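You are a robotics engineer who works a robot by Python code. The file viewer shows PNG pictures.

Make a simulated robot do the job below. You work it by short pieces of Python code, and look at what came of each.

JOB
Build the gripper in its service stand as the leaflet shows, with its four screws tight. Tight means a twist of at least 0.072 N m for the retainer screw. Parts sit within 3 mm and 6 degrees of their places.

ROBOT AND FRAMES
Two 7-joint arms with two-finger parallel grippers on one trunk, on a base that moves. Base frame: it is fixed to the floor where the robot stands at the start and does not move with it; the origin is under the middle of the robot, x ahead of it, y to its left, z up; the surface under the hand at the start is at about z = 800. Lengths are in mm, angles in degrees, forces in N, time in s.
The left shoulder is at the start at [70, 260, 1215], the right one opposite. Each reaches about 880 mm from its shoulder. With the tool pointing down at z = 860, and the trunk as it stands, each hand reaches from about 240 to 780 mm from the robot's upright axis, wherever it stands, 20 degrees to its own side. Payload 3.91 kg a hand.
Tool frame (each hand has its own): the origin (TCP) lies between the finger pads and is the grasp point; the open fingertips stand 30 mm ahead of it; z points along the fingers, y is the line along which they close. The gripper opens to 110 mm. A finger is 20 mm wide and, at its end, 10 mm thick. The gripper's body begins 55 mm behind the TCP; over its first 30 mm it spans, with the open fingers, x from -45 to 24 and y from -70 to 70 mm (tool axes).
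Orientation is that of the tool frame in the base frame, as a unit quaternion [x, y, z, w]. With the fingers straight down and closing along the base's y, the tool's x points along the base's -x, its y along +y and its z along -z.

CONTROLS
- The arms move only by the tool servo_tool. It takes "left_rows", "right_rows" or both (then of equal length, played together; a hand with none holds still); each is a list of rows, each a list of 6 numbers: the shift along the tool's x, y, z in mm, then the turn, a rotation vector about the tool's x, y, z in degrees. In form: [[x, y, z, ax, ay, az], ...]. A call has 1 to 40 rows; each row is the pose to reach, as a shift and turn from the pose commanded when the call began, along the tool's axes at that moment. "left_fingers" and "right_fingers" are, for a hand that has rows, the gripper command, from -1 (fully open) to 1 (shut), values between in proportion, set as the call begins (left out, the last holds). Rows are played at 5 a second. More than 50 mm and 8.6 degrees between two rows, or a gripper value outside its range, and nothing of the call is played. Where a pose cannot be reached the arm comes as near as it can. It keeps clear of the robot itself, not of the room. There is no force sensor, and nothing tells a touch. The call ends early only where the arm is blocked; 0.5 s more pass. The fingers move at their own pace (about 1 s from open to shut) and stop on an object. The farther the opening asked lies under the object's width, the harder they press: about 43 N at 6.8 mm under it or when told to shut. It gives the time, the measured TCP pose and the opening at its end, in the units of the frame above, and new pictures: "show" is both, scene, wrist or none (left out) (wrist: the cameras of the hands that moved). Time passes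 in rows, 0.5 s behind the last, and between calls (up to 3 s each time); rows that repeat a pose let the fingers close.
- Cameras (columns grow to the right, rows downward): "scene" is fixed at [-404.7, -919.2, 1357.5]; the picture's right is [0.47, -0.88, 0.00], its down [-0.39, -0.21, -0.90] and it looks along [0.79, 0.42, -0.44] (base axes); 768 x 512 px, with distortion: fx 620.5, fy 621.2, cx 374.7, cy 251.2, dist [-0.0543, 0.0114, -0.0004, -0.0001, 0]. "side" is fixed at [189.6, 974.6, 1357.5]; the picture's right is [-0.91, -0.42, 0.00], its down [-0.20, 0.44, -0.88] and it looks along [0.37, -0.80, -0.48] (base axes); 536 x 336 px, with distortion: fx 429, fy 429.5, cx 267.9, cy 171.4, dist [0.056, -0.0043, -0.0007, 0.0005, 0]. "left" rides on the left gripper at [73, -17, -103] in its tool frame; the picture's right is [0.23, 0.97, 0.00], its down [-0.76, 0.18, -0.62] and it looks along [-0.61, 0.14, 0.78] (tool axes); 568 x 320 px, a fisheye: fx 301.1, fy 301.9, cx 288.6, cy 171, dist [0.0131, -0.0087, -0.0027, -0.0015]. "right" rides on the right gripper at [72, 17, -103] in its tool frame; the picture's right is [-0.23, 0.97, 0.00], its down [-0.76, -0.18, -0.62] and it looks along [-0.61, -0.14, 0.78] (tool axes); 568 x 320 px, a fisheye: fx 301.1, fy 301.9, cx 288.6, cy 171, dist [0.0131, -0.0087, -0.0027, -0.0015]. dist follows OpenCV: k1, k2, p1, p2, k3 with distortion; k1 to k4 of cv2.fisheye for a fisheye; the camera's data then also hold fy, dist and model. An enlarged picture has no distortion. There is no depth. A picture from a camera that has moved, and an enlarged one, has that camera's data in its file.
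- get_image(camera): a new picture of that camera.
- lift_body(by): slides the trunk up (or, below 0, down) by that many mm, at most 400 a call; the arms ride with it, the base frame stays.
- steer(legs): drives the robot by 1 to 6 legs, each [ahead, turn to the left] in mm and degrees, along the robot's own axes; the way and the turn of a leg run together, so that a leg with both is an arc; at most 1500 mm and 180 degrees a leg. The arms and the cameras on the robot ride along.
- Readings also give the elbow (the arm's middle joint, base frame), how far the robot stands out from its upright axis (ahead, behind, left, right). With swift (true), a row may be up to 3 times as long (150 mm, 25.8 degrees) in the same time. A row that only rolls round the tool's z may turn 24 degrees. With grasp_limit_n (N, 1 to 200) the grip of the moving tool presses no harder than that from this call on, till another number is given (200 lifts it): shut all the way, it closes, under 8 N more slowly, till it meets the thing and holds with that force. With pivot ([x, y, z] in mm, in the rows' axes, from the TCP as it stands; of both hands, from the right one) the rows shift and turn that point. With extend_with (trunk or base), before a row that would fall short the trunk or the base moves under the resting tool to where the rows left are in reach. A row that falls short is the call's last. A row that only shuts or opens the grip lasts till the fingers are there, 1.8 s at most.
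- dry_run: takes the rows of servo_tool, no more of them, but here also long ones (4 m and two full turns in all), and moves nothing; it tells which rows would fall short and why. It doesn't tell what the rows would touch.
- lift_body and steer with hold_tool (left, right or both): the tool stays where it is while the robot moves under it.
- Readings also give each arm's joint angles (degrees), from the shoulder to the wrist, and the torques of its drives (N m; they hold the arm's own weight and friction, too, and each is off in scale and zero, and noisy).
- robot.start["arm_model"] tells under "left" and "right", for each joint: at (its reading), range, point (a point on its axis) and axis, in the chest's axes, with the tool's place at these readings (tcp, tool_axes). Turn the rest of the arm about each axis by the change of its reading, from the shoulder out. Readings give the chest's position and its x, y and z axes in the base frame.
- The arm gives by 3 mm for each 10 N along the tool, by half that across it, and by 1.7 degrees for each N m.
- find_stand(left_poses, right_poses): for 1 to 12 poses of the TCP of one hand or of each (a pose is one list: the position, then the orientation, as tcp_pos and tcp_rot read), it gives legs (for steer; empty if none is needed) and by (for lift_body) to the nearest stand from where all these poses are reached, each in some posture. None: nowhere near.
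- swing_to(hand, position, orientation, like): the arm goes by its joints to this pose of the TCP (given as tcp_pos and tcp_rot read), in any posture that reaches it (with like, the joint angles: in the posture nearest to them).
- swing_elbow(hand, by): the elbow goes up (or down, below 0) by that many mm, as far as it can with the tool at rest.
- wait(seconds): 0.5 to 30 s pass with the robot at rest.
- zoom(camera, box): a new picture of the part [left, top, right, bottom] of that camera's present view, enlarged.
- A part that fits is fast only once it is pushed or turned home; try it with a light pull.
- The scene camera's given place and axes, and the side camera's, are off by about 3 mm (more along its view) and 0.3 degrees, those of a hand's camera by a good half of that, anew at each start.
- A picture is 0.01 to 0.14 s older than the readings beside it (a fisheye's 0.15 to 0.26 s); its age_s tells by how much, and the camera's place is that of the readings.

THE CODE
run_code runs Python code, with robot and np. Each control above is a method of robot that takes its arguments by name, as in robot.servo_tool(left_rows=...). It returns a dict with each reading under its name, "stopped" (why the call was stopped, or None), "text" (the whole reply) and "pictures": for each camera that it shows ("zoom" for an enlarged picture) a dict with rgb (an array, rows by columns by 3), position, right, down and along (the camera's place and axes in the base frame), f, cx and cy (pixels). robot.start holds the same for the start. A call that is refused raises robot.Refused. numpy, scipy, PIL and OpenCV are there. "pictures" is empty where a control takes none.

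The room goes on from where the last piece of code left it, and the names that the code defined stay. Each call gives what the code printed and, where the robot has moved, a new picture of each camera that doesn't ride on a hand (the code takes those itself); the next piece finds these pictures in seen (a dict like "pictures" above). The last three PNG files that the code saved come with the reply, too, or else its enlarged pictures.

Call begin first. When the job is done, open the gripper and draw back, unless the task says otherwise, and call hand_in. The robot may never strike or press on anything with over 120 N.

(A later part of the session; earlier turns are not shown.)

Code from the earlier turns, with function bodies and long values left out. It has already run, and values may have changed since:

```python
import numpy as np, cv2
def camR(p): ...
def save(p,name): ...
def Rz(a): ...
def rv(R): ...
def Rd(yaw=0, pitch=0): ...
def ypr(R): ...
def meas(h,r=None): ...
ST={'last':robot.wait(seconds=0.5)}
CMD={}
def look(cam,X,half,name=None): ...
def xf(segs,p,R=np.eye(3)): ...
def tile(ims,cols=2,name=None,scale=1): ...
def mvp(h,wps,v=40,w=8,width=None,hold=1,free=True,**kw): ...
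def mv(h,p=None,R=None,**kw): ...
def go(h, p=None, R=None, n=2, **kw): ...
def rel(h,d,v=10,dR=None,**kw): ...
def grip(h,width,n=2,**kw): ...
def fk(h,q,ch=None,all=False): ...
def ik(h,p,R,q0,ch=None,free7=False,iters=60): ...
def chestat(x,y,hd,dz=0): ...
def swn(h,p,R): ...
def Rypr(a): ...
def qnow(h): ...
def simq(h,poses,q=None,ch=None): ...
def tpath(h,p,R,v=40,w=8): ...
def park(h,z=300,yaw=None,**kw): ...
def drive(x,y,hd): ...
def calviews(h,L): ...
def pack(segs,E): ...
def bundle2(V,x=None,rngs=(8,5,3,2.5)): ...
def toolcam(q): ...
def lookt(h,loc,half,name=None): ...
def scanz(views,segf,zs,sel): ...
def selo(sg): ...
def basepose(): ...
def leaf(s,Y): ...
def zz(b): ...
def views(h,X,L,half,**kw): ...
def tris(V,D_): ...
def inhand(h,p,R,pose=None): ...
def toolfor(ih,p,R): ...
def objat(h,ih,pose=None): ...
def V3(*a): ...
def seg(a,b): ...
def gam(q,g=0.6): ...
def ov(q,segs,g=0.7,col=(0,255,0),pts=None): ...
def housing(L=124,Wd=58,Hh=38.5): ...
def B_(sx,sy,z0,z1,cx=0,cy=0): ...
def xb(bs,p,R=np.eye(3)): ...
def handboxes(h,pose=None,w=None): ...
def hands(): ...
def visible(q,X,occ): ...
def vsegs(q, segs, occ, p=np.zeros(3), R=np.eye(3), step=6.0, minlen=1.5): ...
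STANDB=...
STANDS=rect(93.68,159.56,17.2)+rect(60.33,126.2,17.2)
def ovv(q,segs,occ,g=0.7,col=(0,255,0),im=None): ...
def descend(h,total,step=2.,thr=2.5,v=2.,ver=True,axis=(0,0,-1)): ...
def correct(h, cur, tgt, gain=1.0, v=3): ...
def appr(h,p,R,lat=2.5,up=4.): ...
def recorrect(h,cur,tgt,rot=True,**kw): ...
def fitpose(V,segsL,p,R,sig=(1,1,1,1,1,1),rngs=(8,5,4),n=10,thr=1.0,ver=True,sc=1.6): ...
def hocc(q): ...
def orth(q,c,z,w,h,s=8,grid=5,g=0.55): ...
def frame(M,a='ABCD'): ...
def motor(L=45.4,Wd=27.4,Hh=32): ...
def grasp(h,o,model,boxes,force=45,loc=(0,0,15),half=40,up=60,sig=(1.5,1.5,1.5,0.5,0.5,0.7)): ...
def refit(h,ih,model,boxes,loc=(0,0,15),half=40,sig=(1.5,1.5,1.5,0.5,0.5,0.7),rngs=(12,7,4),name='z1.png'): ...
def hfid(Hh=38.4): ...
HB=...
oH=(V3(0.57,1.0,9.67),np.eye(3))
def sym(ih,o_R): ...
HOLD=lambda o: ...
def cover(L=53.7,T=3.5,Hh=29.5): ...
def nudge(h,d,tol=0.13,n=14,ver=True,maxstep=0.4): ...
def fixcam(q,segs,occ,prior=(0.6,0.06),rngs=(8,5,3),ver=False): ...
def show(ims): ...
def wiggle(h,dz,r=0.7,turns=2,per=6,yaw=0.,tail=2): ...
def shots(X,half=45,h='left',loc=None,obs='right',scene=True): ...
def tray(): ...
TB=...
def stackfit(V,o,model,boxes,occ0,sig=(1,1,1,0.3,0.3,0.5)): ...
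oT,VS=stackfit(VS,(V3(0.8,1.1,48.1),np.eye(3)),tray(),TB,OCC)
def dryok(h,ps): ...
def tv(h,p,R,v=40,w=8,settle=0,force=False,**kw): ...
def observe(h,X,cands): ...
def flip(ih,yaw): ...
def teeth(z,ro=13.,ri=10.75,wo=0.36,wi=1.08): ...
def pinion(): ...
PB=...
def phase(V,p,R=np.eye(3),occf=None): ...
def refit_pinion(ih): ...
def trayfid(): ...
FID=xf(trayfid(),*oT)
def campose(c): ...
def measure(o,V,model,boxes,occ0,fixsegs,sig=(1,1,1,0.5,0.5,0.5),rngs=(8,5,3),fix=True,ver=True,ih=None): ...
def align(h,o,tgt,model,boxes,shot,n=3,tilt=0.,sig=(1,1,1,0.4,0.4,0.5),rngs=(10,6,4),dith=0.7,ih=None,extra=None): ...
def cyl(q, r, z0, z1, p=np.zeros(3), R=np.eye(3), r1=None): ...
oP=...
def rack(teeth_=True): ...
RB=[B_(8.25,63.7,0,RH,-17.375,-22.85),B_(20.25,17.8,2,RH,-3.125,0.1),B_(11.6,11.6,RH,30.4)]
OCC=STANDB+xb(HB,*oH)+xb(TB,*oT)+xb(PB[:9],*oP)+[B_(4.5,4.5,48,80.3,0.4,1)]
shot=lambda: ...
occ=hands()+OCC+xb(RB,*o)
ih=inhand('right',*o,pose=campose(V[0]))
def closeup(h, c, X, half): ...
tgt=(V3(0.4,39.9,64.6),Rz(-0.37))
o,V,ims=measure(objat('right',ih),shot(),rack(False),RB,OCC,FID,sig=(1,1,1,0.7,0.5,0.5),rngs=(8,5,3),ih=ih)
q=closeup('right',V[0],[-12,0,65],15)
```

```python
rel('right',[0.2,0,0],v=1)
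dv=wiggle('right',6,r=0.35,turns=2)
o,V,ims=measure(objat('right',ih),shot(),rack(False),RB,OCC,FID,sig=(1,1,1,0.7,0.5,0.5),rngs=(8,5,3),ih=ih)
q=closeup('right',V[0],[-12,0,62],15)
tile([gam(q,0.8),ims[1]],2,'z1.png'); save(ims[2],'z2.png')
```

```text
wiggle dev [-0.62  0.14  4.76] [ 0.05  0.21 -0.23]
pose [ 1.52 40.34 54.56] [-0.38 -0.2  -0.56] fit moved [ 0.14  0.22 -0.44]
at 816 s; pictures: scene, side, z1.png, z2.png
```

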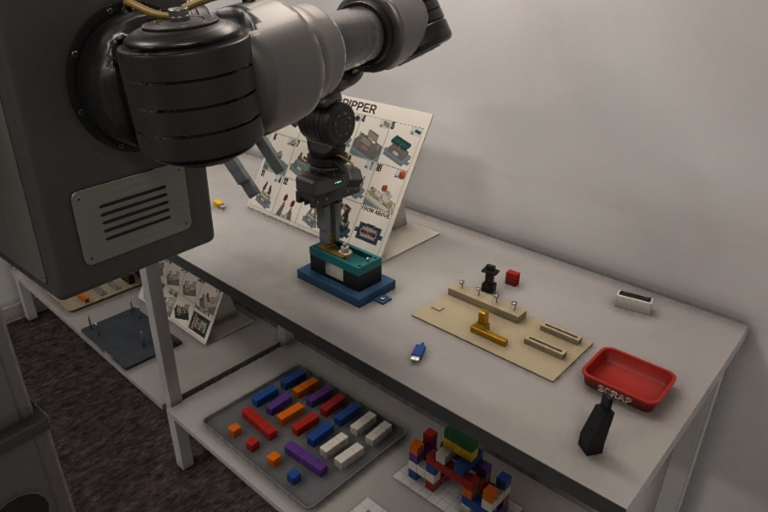

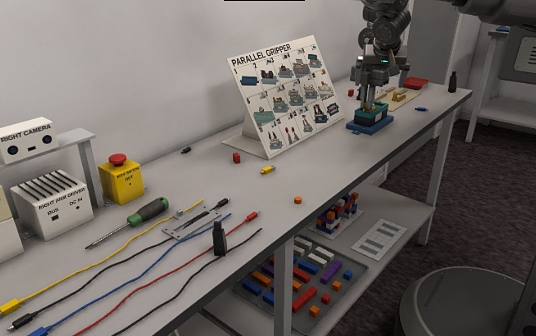

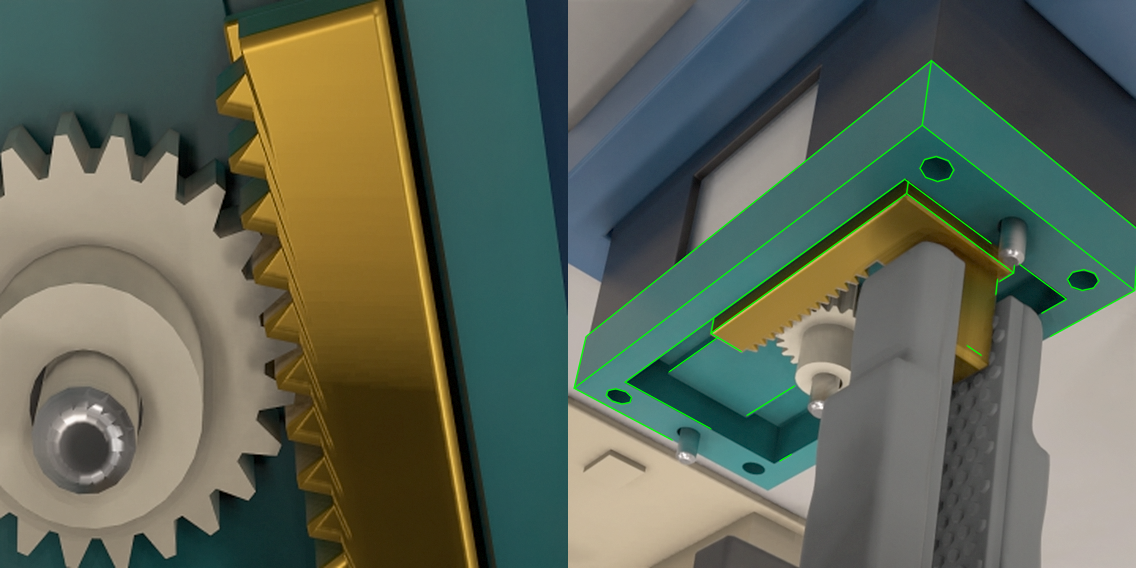

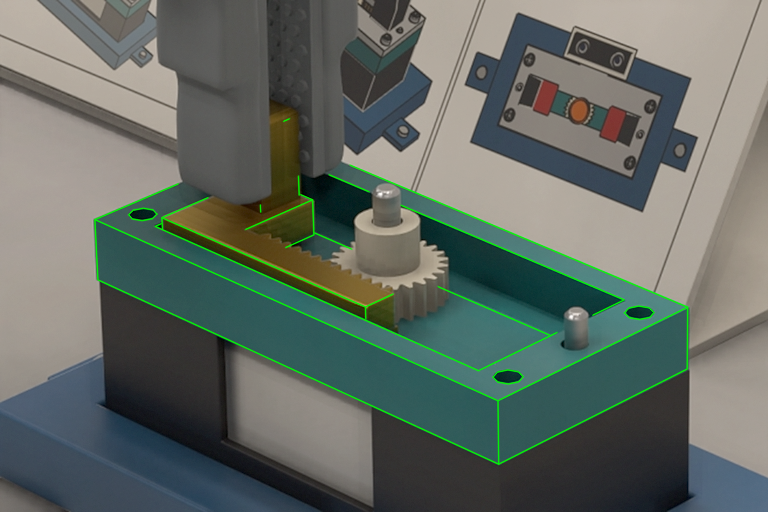

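```python
rel('right',[0,0,4.5],v=2); rel('right',[-0.9,-0.1,0],v=1)
dv=wiggle('right',4.0,r=0.35,turns=2)
o,V,ims=measure(objat('right',ih),shot(),rack(False),RB,OCC,FID,sig=(1,1,1,0.7,0.5,0.5),rngs=(8,5,3),ih=ih)
q=closeup('right',V[0],[-12,0,62],15)
tile([gam(q,0.8),ims[1]],2,'z1.png'); save(ims[2],'z2.png')
```

```text
wiggle dev [-1.59  0.26  0.86] [-0.02  0.12 -0.23]
pose [ 0.46 39.66 52.36] [-0.31 -0.16 -0.54] fit moved [ 0.1   0.17 -0.17]
at 821 s; pictures: scene, side, z1.png, z2.png
```

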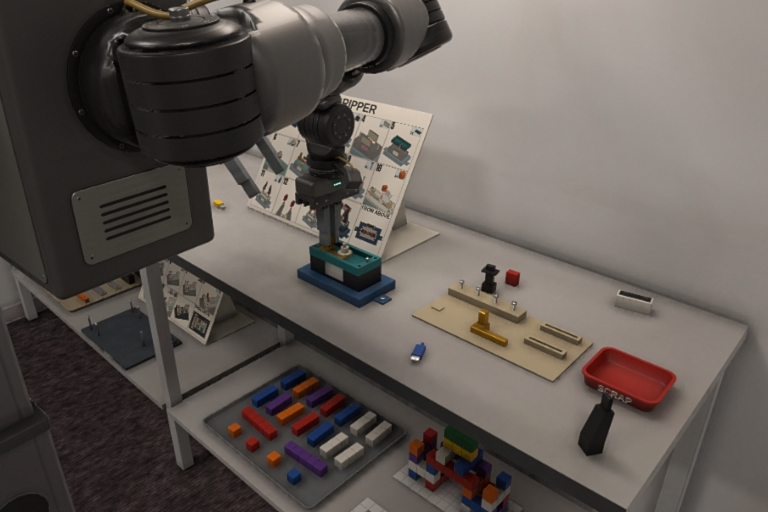

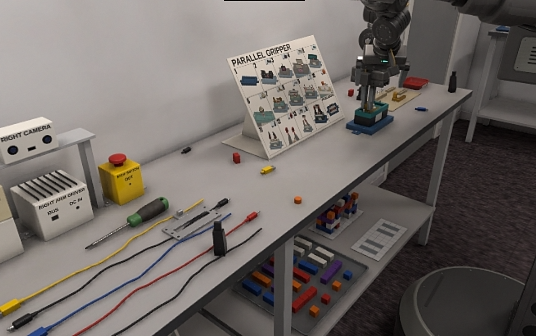

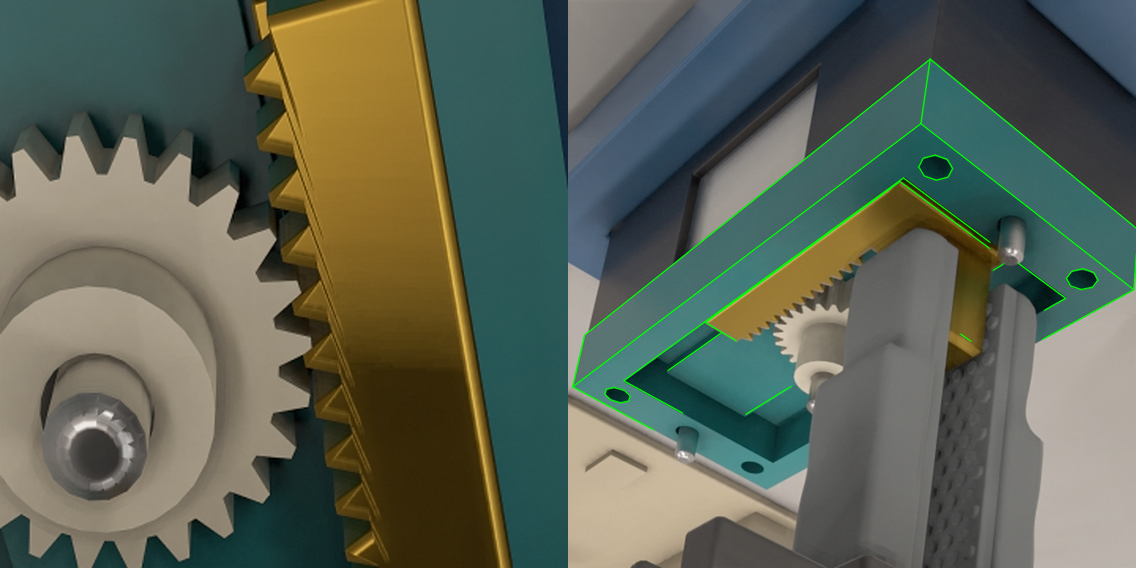

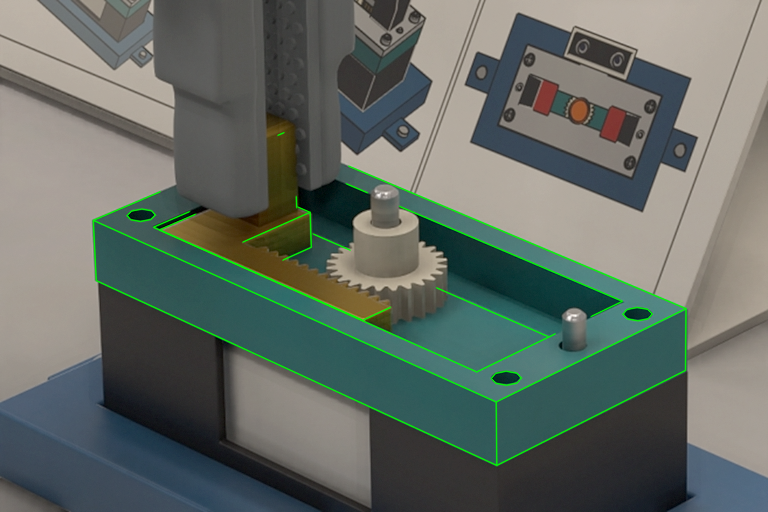

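```python
rel('right',[0.3,0,1],v=1); print(grip('right',22,5)); rel('right',[0,0,45],v=10)
OCC0=STANDB+xb(HB,*oH)+xb(TB,*oT)
V=[look('right',[0,5,62],60),look('left',[0,10,62],55),look('scene',[0,0,65],55)]
oP,V,ims=measure(oP,V,pinion(),PB,OCC0+xb(RB,*o),FID,sig=(1,1,1,0.3,0.3,2),rngs=(5,4,3))
oR1,V,ims2=measure((o[0]*[1,1,0]+[0,0,52.4],Rz(-0.4)),V,rack(),RB,OCC0+xb(PB[:9],*oP),FID,sig=(1,1,1,0.3,0.3,0.5),rngs=(4,3),fix=False)
tile([ims[0],ims2[0]],2,'z2.png')
ok_=(V3(40,-266.5,3.6),np.eye(3))
tv('right',[20,-120,170],Rd(90),width=30); tv('right',[40,-266.5,110],Rd(90),settle=1)
q=look('right',[30,-285,15],45); occ=hands()+xb(RB,*ok_)
o2=fitpose([q],vsegs(q,rack(False),occ,*ok_),*ok_,sig=(3,3,0.5,0.1,0.1,1),rngs=(20,14,8,4),n=5); print(o2[0],rv(o2[1]))
save(ovv(q,xf(rack(),*o2),hands()+xb(RB,*o2)),'z1.png')
```

```text
22.3
pose [ 1.21  0.89 54.8 ] [-0.07 -0.11  7.07] fit moved [1.29 0.05 0.09]
pose [ 0.94 40.26 52.22] [-0.07 -0.05 -0.51] fit moved [ 0.47  0.59 -0.18]
fit d [ 0.48 -0.58 -0.3   0.01  0.02  0.46] n 58 med 1.22 inl 0.48
[  40.48 -267.08    3.3 ] [0.01 0.02 0.46]
at 831 s; pictures: scene, side, z2.png, z1.png
```

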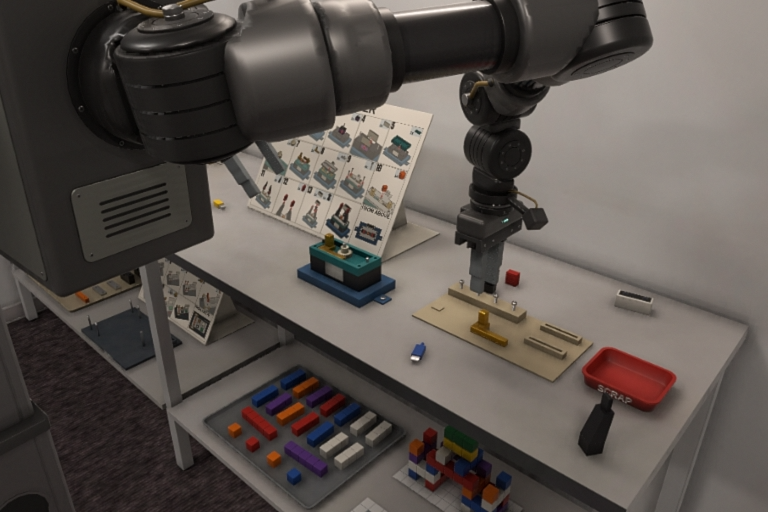

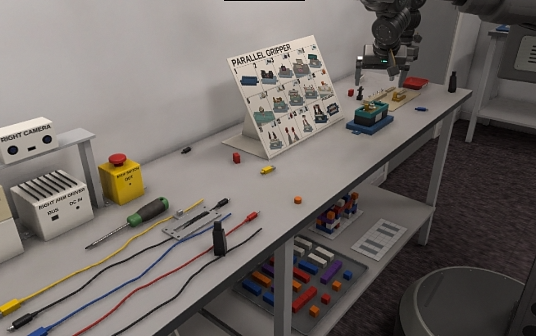

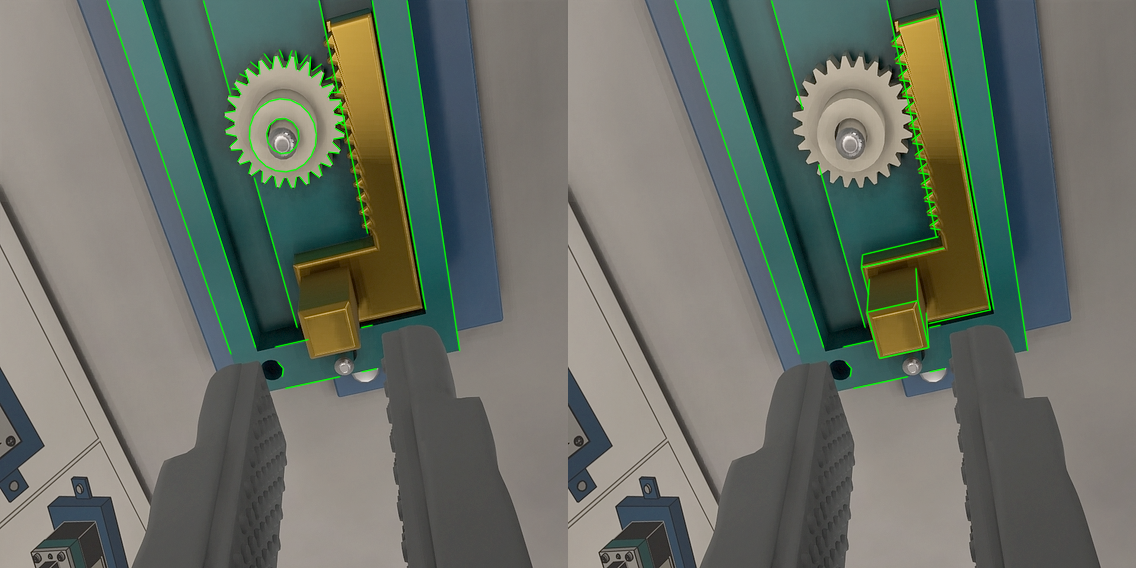

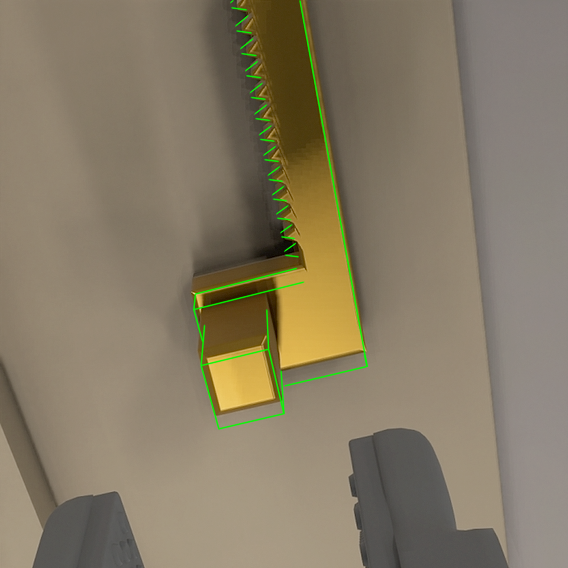

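```python
ok_=(V3(40.3,-270.3,3.5),np.eye(3))
o2=fitpose([q],vsegs(q,rack(False),hands()+xb(RB,*ok_),*ok_),*ok_,sig=(1,1,0.5,0.1,0.1,1),rngs=(8,4),n=5); print(o2[0],rv(o2[1]))
g=np.r_[o2[0][:2],51]; mv('right',g,Rd(90),v=15); go('right',g,Rd(90),n=1)
q=lookt('right',[22,8,35],42); occ=hands()+xb(RB,*o2)
o2=fitpose([q],vsegs(q,rack(False),occ,*o2),*o2,sig=(1.5,1.5,1.5,0.1,0.1,1),rngs=(12,8,4),n=5); e=inhand('right',*o2,pose=q['tool'])[0]; print(o2[0],rv(o2[1]),e)
assert np.abs(e[:2]).max()<3
rel('right',CMD['right'][1]@[e[0]*0.8,e[1]*0.8,0],v=1)
print(grip('right',0,8,grasp_limit_n=45)); ih=(V3(0,0.2,e[2]),Rd(90).T)
rel('right',[0,0,12],v=3); rel('right',[0,0,90],v=20)
ih=refit('right',ih,rack(False),RB,loc=(22,8,35),half=42,name='z3.png',sig=(1,1,1,0.3,0.3,0.4))
tgt=(V3(0.35,-38.6,65),Rz(180-0.37)); tp,tR=toolfor(ih,*tgt); print(tp,ypr(tR))
tv('right',[20,-200,170],tR); tv('right',tp+[0,0,50],tR); mv('right',tp+[0,0,3],tR,v=10); go('right',tp,tR)
OCC=OCC0+xb(PB[:9],*oP)+[B_(4.5,4.5,48,80.3,0.8,1)]+xb(RB,*oR1)
shot=lambda: [lookt('right',[22,0,40],58),look('left',[0,0,65],60),look('scene',[0,0,65],55)]
o,V,ims=measure(objat('right',ih),shot(),rack(False),RB,OCC,FID,sig=(1,1,1,0.3,0.3,0.3),rngs=(5,4,3),ih=ih)
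occ=hands()+OCC+xb(RB,*o); q=closeup('right',V[0],[12,0,68],15)
tile([ovv(v,xf(rack(),*o)+FID+xf(teeth(8),*oP),occ) for v in [V[0],V[1],q]]+[gam(q,0.8)],2,'z1.png'); save(ims[2],'z2.png')
```

```text
fit d [-0.06  0.25 -0.36 -0.02 -0.    0.61] n 66 med 0.79 inl 0.56
[  40.24 -270.05    3.14] [-0.02 -0.    0.61]
fit d [-0.36  0.86  0.28 -0.02 -0.   -0.27] n 76 med 0.76 inl 0.61
[  39.89 -269.19    3.42] [-0.04 -0.01  0.34] [-1.27 -0.4  48.14]
11.1
fit d [-0.37  0.15 -0.37 -0.03 -0.09  0.41] n 60 med 0.89 inl 0.70
in hand [-0.37  0.35 47.77] [90.41 -0.03 -0.09] w 11.1
[  0.02 -38.31 112.77] [-89.96  -0.09  -0.03]
pose [  1.27 -37.5   65.47] [  0.17   0.77 179.41] fit moved [-0.2   1.1   1.55]
at 851 s; pictures: scene, side, z3.png, z1.png, z2.png
```

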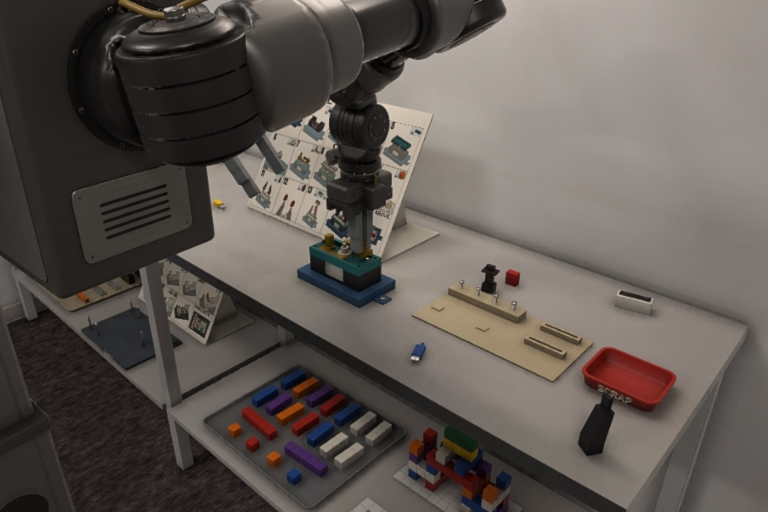

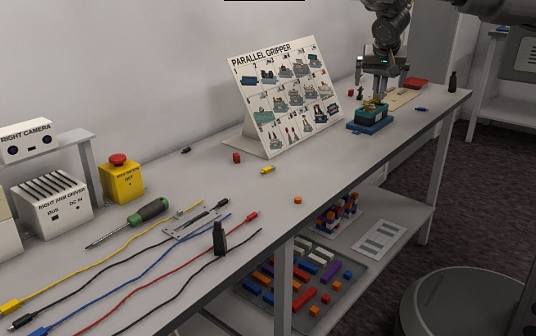

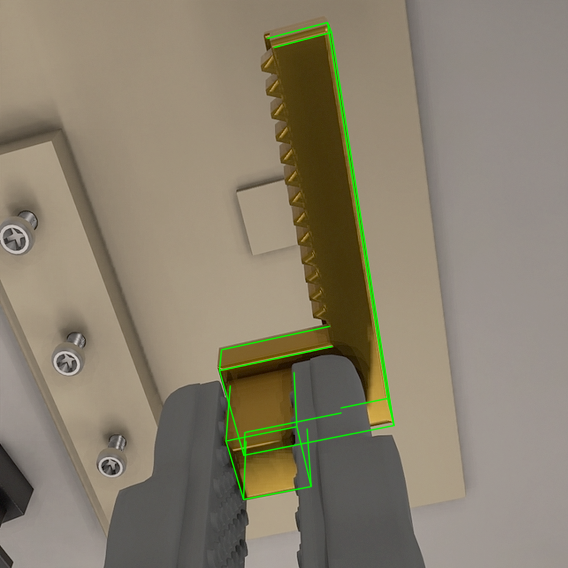

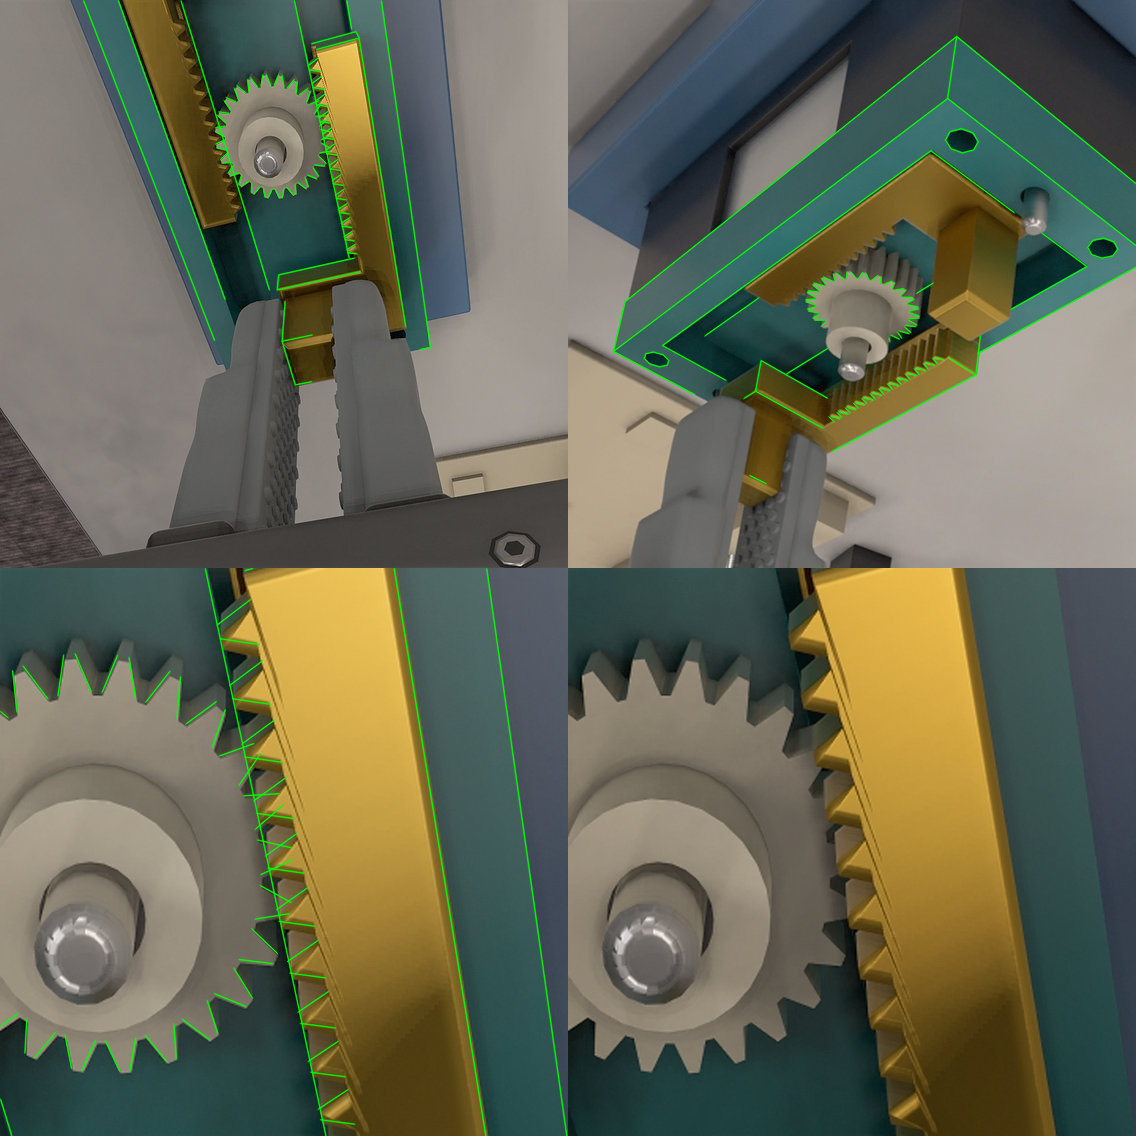

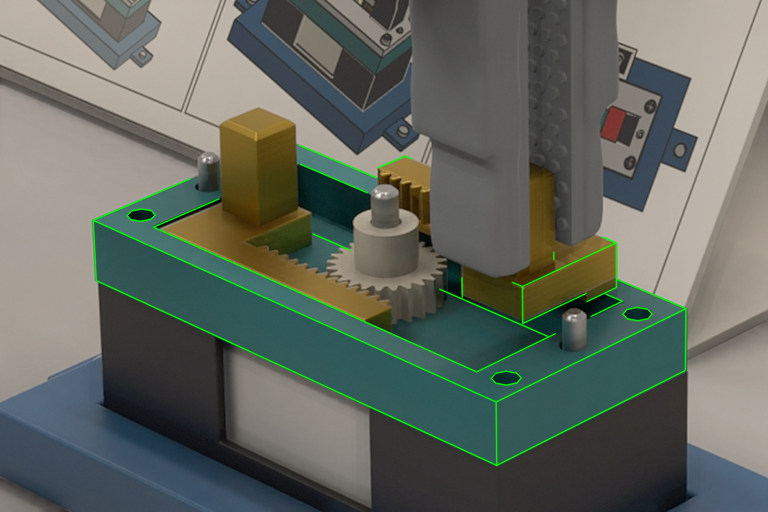

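```python
ih=inhand('right',*o,pose=campose(V[0])); print(ih[0],ypr(ih[1]))
tgt=(V3(0.4,-38.6,64.6),Rz(180-0.37))
o=align('right',o,tgt,rack(False),RB,shot,n=3,tilt=0.7,sig=(1,1,1,0.3,0.3,0.3),rngs=(5,4,3),ih=ih)
dv=wiggle('right',4.5,r=0.45,turns=3)
def chk():
    global o,V
    o,V,ims=measure(objat('right',ih),shot(),rack(False),RB,OCC,FID,sig=(1,1,1,0.7,0.5,0.5),rngs=(8,5,3),ih=ih,ver=False); print(o[0],rv(o[1]@Rz(180)))
    q=closeup('right',V[0],[8,0,64],18); tile([gam(q,0.8),ims[1]],2,'z1.png'); save(ims[2],'z2.png')
chk()
```

```text
[ 0.74  0.15 46.22] [90.31  0.31 -0.51]
pose [  1.24 -37.54  65.42] [  0.28   0.68 179.39] fit moved [-0.05 -0.07 -0.09]
pose [  0.33 -38.47  65.54] [  1.1    0.15 179.9 ] fit moved [ 0.03  0.01 -0.08]
pose [ -0.05 -37.62  65.51] [  0.68  -0.36 179.98] fit moved [ 0.09 -0.02 -0.15]
ALIGN scatter [0.46 0.22 0.25] tilt left [0.02 0.07 0.  ]
wiggle dev [ 0.47 -0.99  2.42] [ 0.13 -0.06 -0.33]
[  0.38 -38.36  62.2 ] [ 0.44  0.34 -0.58]
at 859 s; pictures: scene, side, z1.png, z2.png
```

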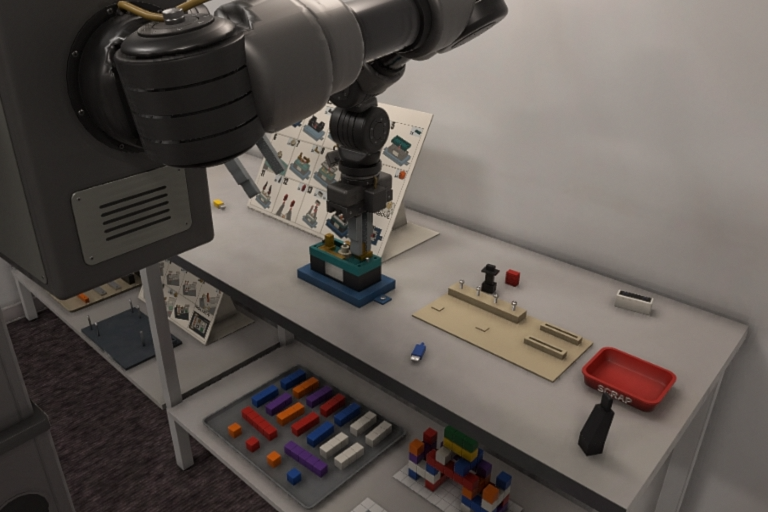

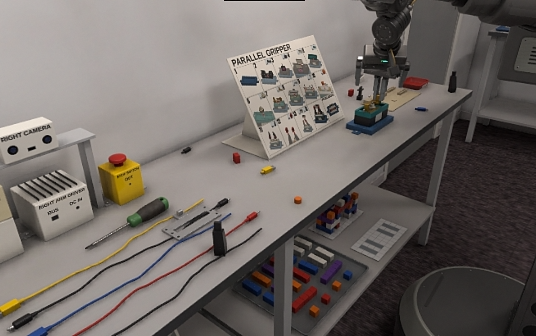

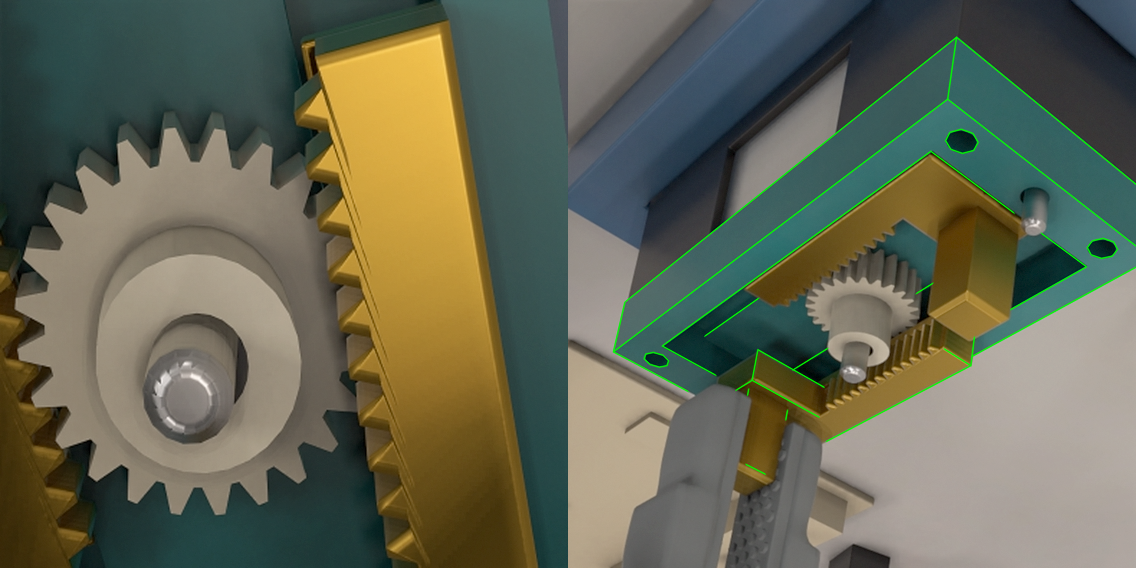

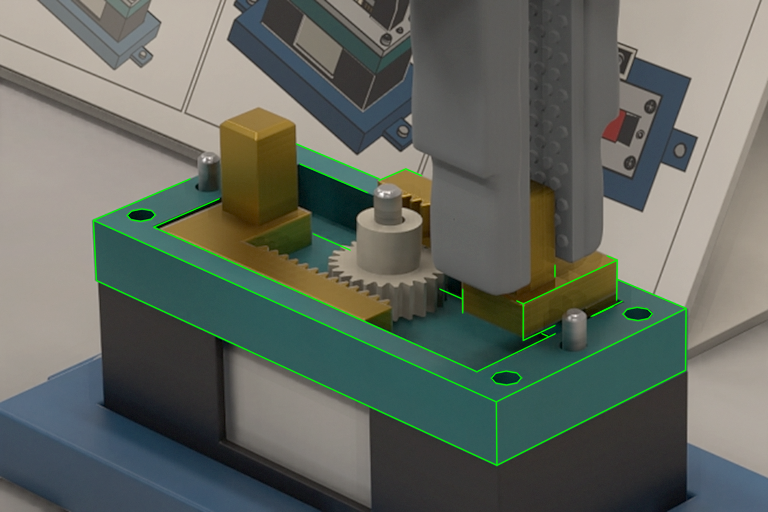

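```python
ihc=ST['ihc']
def cmdfor(p,R=None):
    R=CMD['right'][1] if R is None else R; return np.asarray(p,float)-R@ihc[0]
mv('right',cmdfor([0.4,-38.6,65.2]),v=2,free=False)
mv('right',cmdfor([-4.9,-38.6,65.0]),v=0.7,free=False,hold=2)
V=shot(); o,V,ims=measure(objat('right',ih),V,rack(False),RB,OCC0,FID,sig=(1,1,1,0.7,0.5,0.5),rngs=(8,5,3),ih=ih,ver=False); print('rack',o[0])
mv('right',cmdfor([0.4,-38.6,65.2]),v=1,free=False)
V=shot(); o,V,ims=measure(objat('right',ih),V,rack(False),RB,OCC0,FID,sig=(1,1,1,0.7,0.5,0.5),rngs=(8,5,3),ih=ih,ver=False); print('rack',o[0])
oP,V,ims=measure((V3(0.2,0.9,54.7),oP[1]),V,pinion(),PB,OCC0+xb(RB,*o)+xb(RB,*oR1),FID,sig=(1,1,1,0.3,0.3,2),rngs=(6,4,3),fix=False)
q=closeup('right',V[0],[4,0,64],20); tile([gam(q,0.8),ovv(q,xf(pinion(),*oP),hands()+xb(RB,*o)+xb(PB,*oP))],2,'z1.png');
```

```text
rack [ -5.14 -39.21  64.51]
rack [  0.03 -38.94  64.95]
pose [ 0.73  0.49 54.8 ] [-0.16  0.02  7.04] fit moved [ 0.53 -0.41  0.1 ]
at 865 s; pictures: scene, side, z1.png
```

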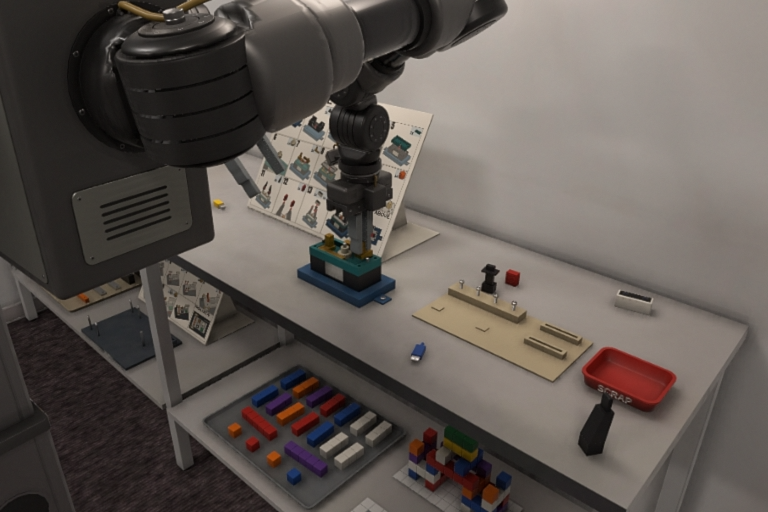

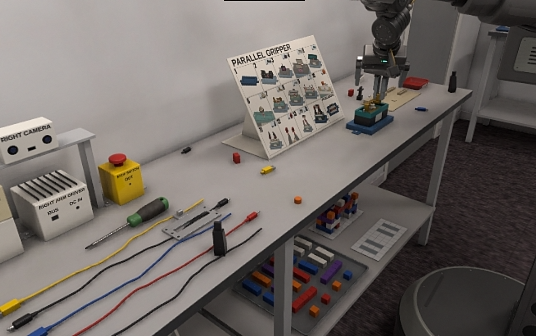

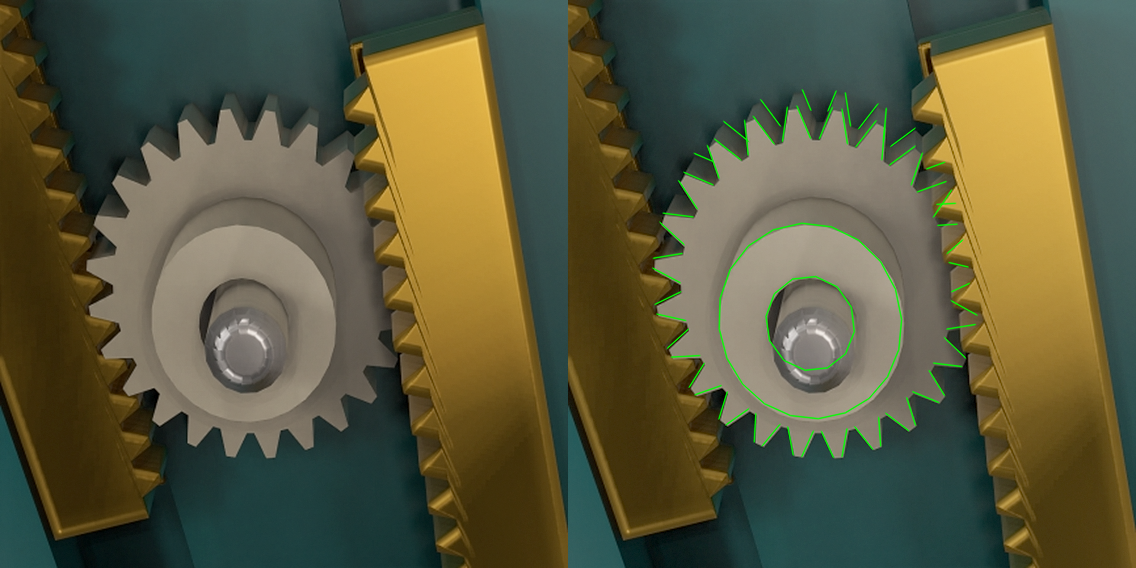

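```python
def scenepose(o,model,boxes,occ0=None):
    V=[look('left',[0,0,45],85),look('scene',[0,0,40],62)]
    occ=hands()+STANDB+xb(boxes,*o)+(occ0 or [])
    V=[fixcam(q,STANDS,occ+xb(HB,*oH)+xb(TB,*oT)) for q in V]
    o2=fitpose(V,[vsegs(q,model,occ,*o) for q in V],*o,n=5,sig=(1,1,0.2,0.1,0.1,0.5),ver=False); return o2,V
a,V=scenepose(oT,trayfid(),TB); b=fitpose(V,[vsegs(q,hfid(),hands()+STANDB+xb(HB,*oH)+xb(TB,*a),*oH) for q in V],*oH,n=5,sig=(1,1,0.2,0.1,0.1,0.5),ver=False)
print('tray',a[0],rv(a[1]),'housing',b[0],rv(b[1]))
off=a[0]-oT[0]   # my commands were tuned in the tray's frame
mvp('right',[(cmdfor([0.4,-38.6,92]),None),(cmdfor([-56,-22,92]),None),(cmdfor([-56,-22,53]),None)],v=8,free=False)
mv('right',cmdfor([-28.4-21.5+1.9,-22,53]),v=0.8,free=False,hold=2); print(meas('right')[0]-CMD['right'][0])
s=look('scene',[-10,0,55],62,'z1.png')
mvp('right',[(cmdfor([-56,-22,53]),None),(cmdfor([-56,-22,92]),None),(cmdfor([1,-38.6,92]),None)],v=8,free=False)
a2,V=scenepose((a[0]+[1,0,0],a[1]),trayfid(),TB); b=fitpose(V,[vsegs(q,hfid(),hands()+STANDB+xb(HB,*oH)+xb(TB,*a2),*oH) for q in V],*oH,n=5,sig=(1,1,0.2,0.1,0.1,0.5),ver=False)
print('tray',a2[0],rv(a2[1]),'housing',b[0],rv(b[1]))
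V=[look('right',[0,0,62],60),look('left',[0,0,62],55),look('scene',[0,0,65],55)]
oP,V,ims=measure((V3(0.4,0.7,54.7),oP[1]),V,pinion(),PB,OCC0+xb(RB,*oR1)+xb(RB,*objat('right',ih)),FID,sig=(1,1,1,0.3,0.3,2),rngs=(6,4,3))
save(ims[1],'z2.png')
```

```text
tray [-0.6  0.3 47.8] [-0.04  0.04 -0.39] housing [-0.25  0.3   9.49] [-0.05 -0.   -0.39]
[-0.68  0.03 -0.68]
tray [ 0.93  0.18 47.82] [-0.07 -0.   -0.26] housing [0.43 0.22 9.71] [-0.08  0.06 -0.26]
pose [ 0.68  0.52 54.81] [-0.07 -0.06  7.12] fit moved [ 0.28 -0.18  0.11]
at 876 s; pictures: scene, side, z1.png, z2.png
```

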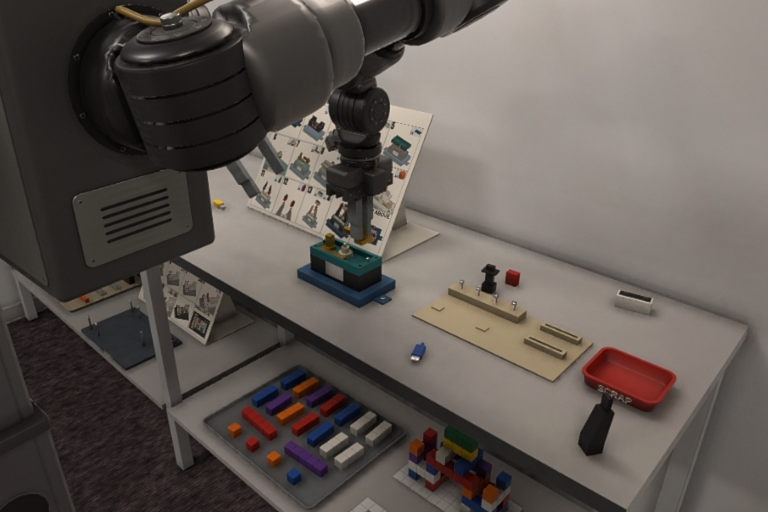

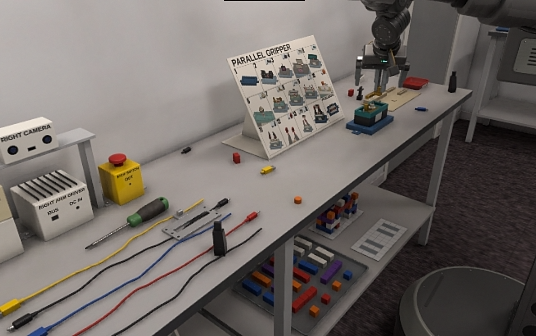

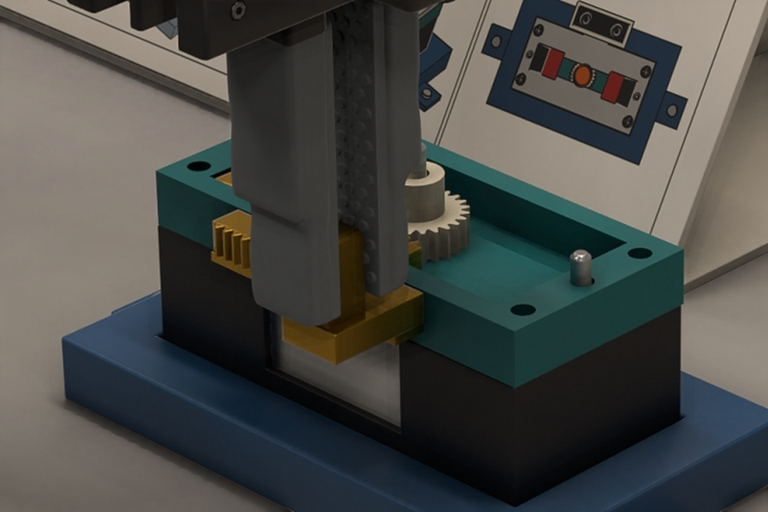

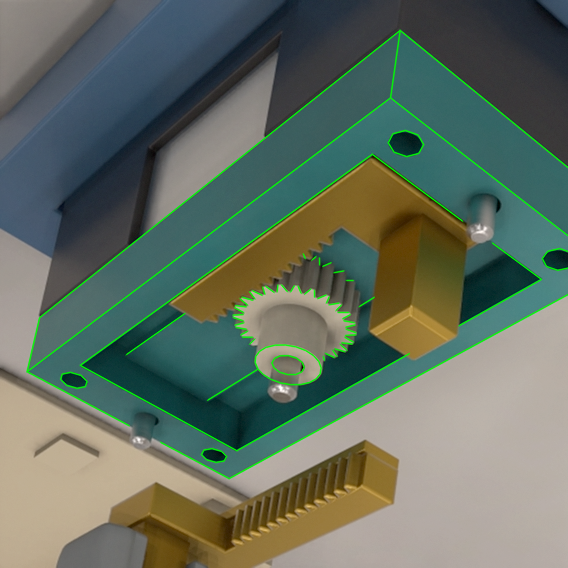

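```python
mv('right',cmdfor([1.9,-38.9,65.2]),v=5,free=False)
o,V,ims=measure(objat('right',ih),shot(),rack(False),RB,OCC0,FID,sig=(1,1,1,0.7,0.5,0.5),rngs=(8,5,3),ih=ih,ver=False); print('rack',o[0])
rel('right',[-4.9-o[0][0],0,0],v=0.7,hold=2)
o,V,ims=measure(objat('right',ih),shot(),rack(False),RB,OCC0,FID,sig=(1,1,1,0.7,0.5,0.5),rngs=(8,5,3),ih=ih,ver=False); print('rack',o[0])
rel('right',[0.4-o[0][0],0,0],v=1)
o,V,ims=measure(objat('right',ih),shot(),rack(False),RB,OCC0,FID,sig=(1,1,1,0.7,0.5,0.5),rngs=(8,5,3),ih=ih,ver=False); print('rack',o[0])
oP,V,ims=measure((V3(0.,0.6,54.7),oP[1]),V,pinion(),PB,OCC0+xb(RB,*o)+xb(RB,*oR1),FID,sig=(1,1,1,0.3,0.3,2),rngs=(6,4,3),fix=False)
q=closeup('right',V[0],[4,0,64],20); tile([gam(q,0.8),ovv(q,xf(pinion(),*oP),hands()+xb(RB,*o)+xb(PB,*oP))],2,'z1.png');
```

```text
rack [  0.4  -39.06  64.64]
rack [ -5.58 -38.3   64.71]
rack [  0.37 -38.76  64.71]
pose [ 0.32  0.46 54.82] [-0.18 -0.02  7.1 ] fit moved [ 0.32 -0.14  0.12]
at 883 s; pictures: scene, side, z1.png
```

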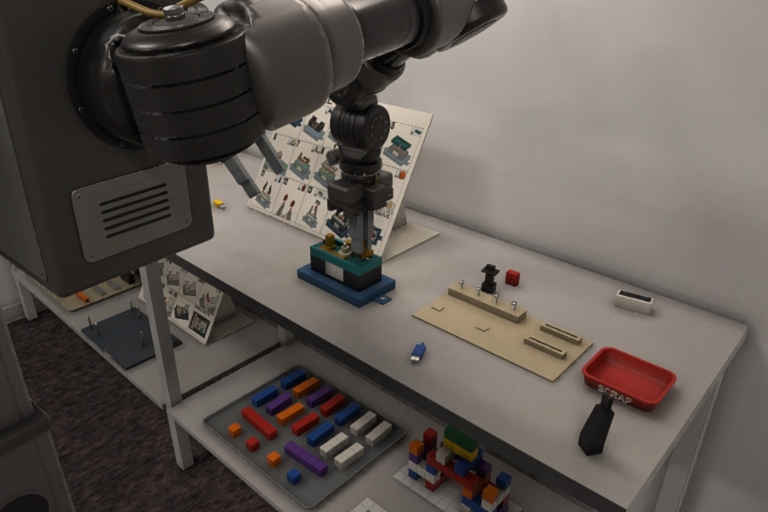

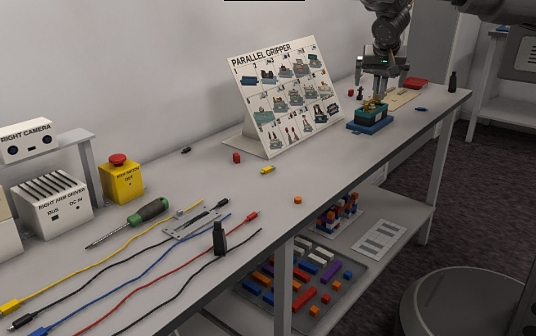

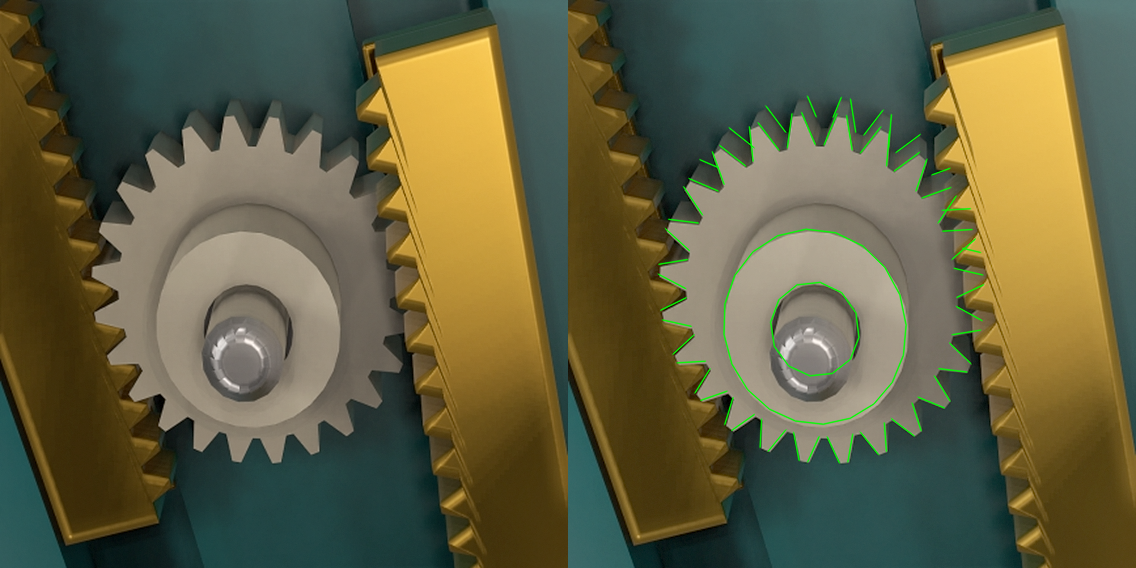

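```python
tgt=(V3(0.5,-38.95,64.4),Rz(180-0.37))
o=align('right',o,tgt,rack(False),RB,shot,n=3,tilt=0.7,sig=(1,1,1,0.3,0.3,0.3),rngs=(5,4,3),ih=ih)
dv=wiggle('right',4.0,r=0.5,turns=3)
chk()
```

```text
pose [  0.37 -38.75  64.69] [  0.14   0.15 179.49] fit moved [ 0.04  0.02 -0.12]
pose [  0.37 -38.81  64.68] [  0.06   0.15 179.47] fit moved [ 0.02  0.03 -0.13]
pose [  1.35 -39.21  65.73] [ -0.8   -0.08 179.92] fit moved [ 0.02  1.49 -0.24]
ALIGN scatter [0.14 0.4  0.17] tilt left [ 0.   -0.05  0.  ]
wiggle dev [0.64 0.7  0.98] [-0.2  -0.21  0.03]
[  1.   -39.64  63.35] [-0.09 -0.37 -0.58]
at 891 s; pictures: scene, side, z1.png, z2.png
```

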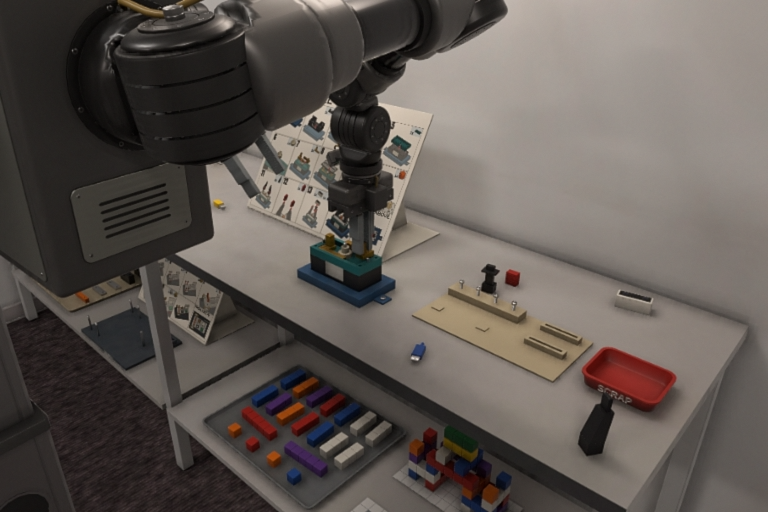

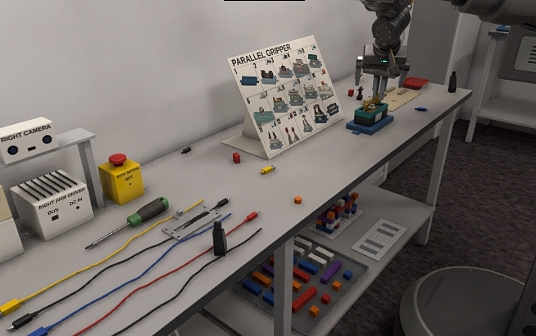

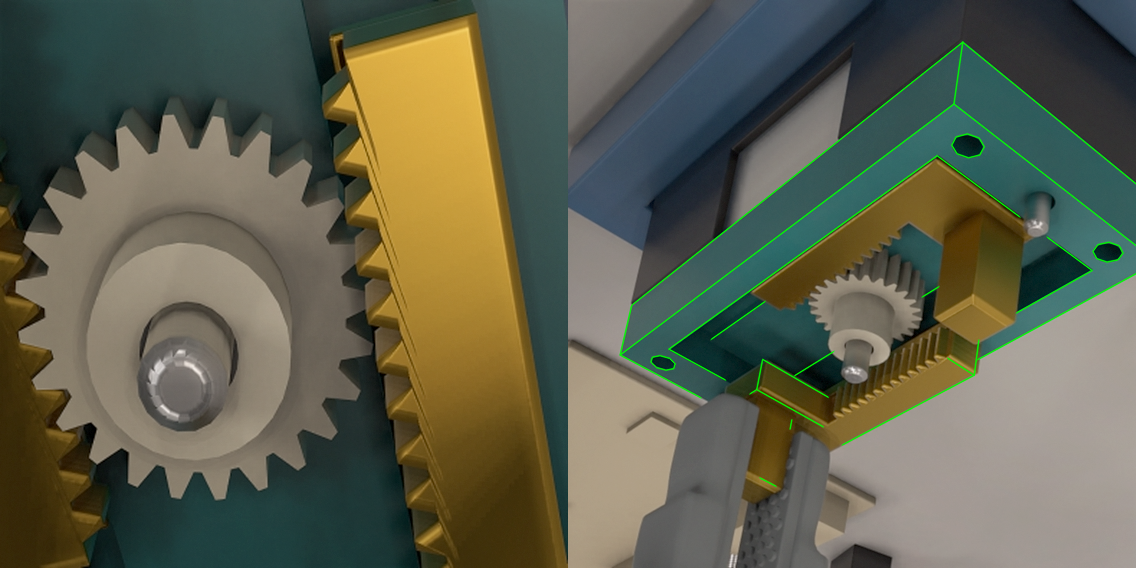

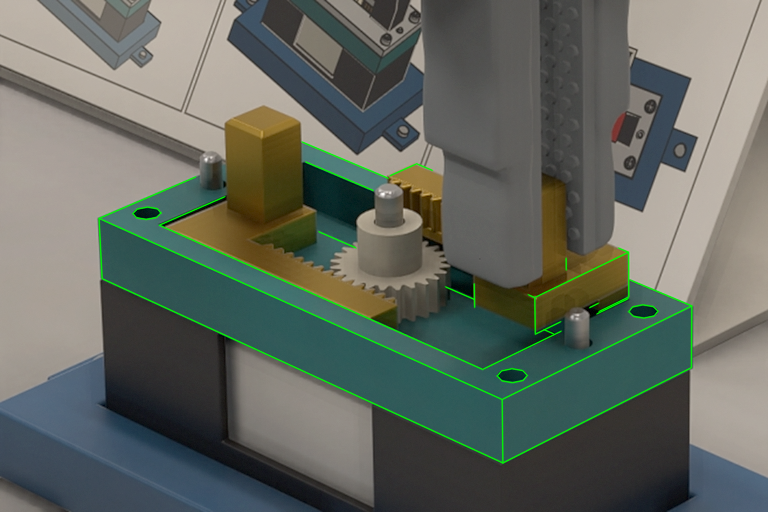

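```python
rel('right',[0,0,2.5],v=2); rel('right',[-0.7,0.7,0],v=1)
dv=wiggle('right',2.8,r=0.3,turns=2)
chk()
```

```text
wiggle dev [ 0.58  0.94 -0.12] [-0.2   0.37 -0.04]
[ -0.18 -38.38  60.13] [ 0.32 -0.32 -0.94]
at 895 s; pictures: scene, side, z1.png, z2.png
```

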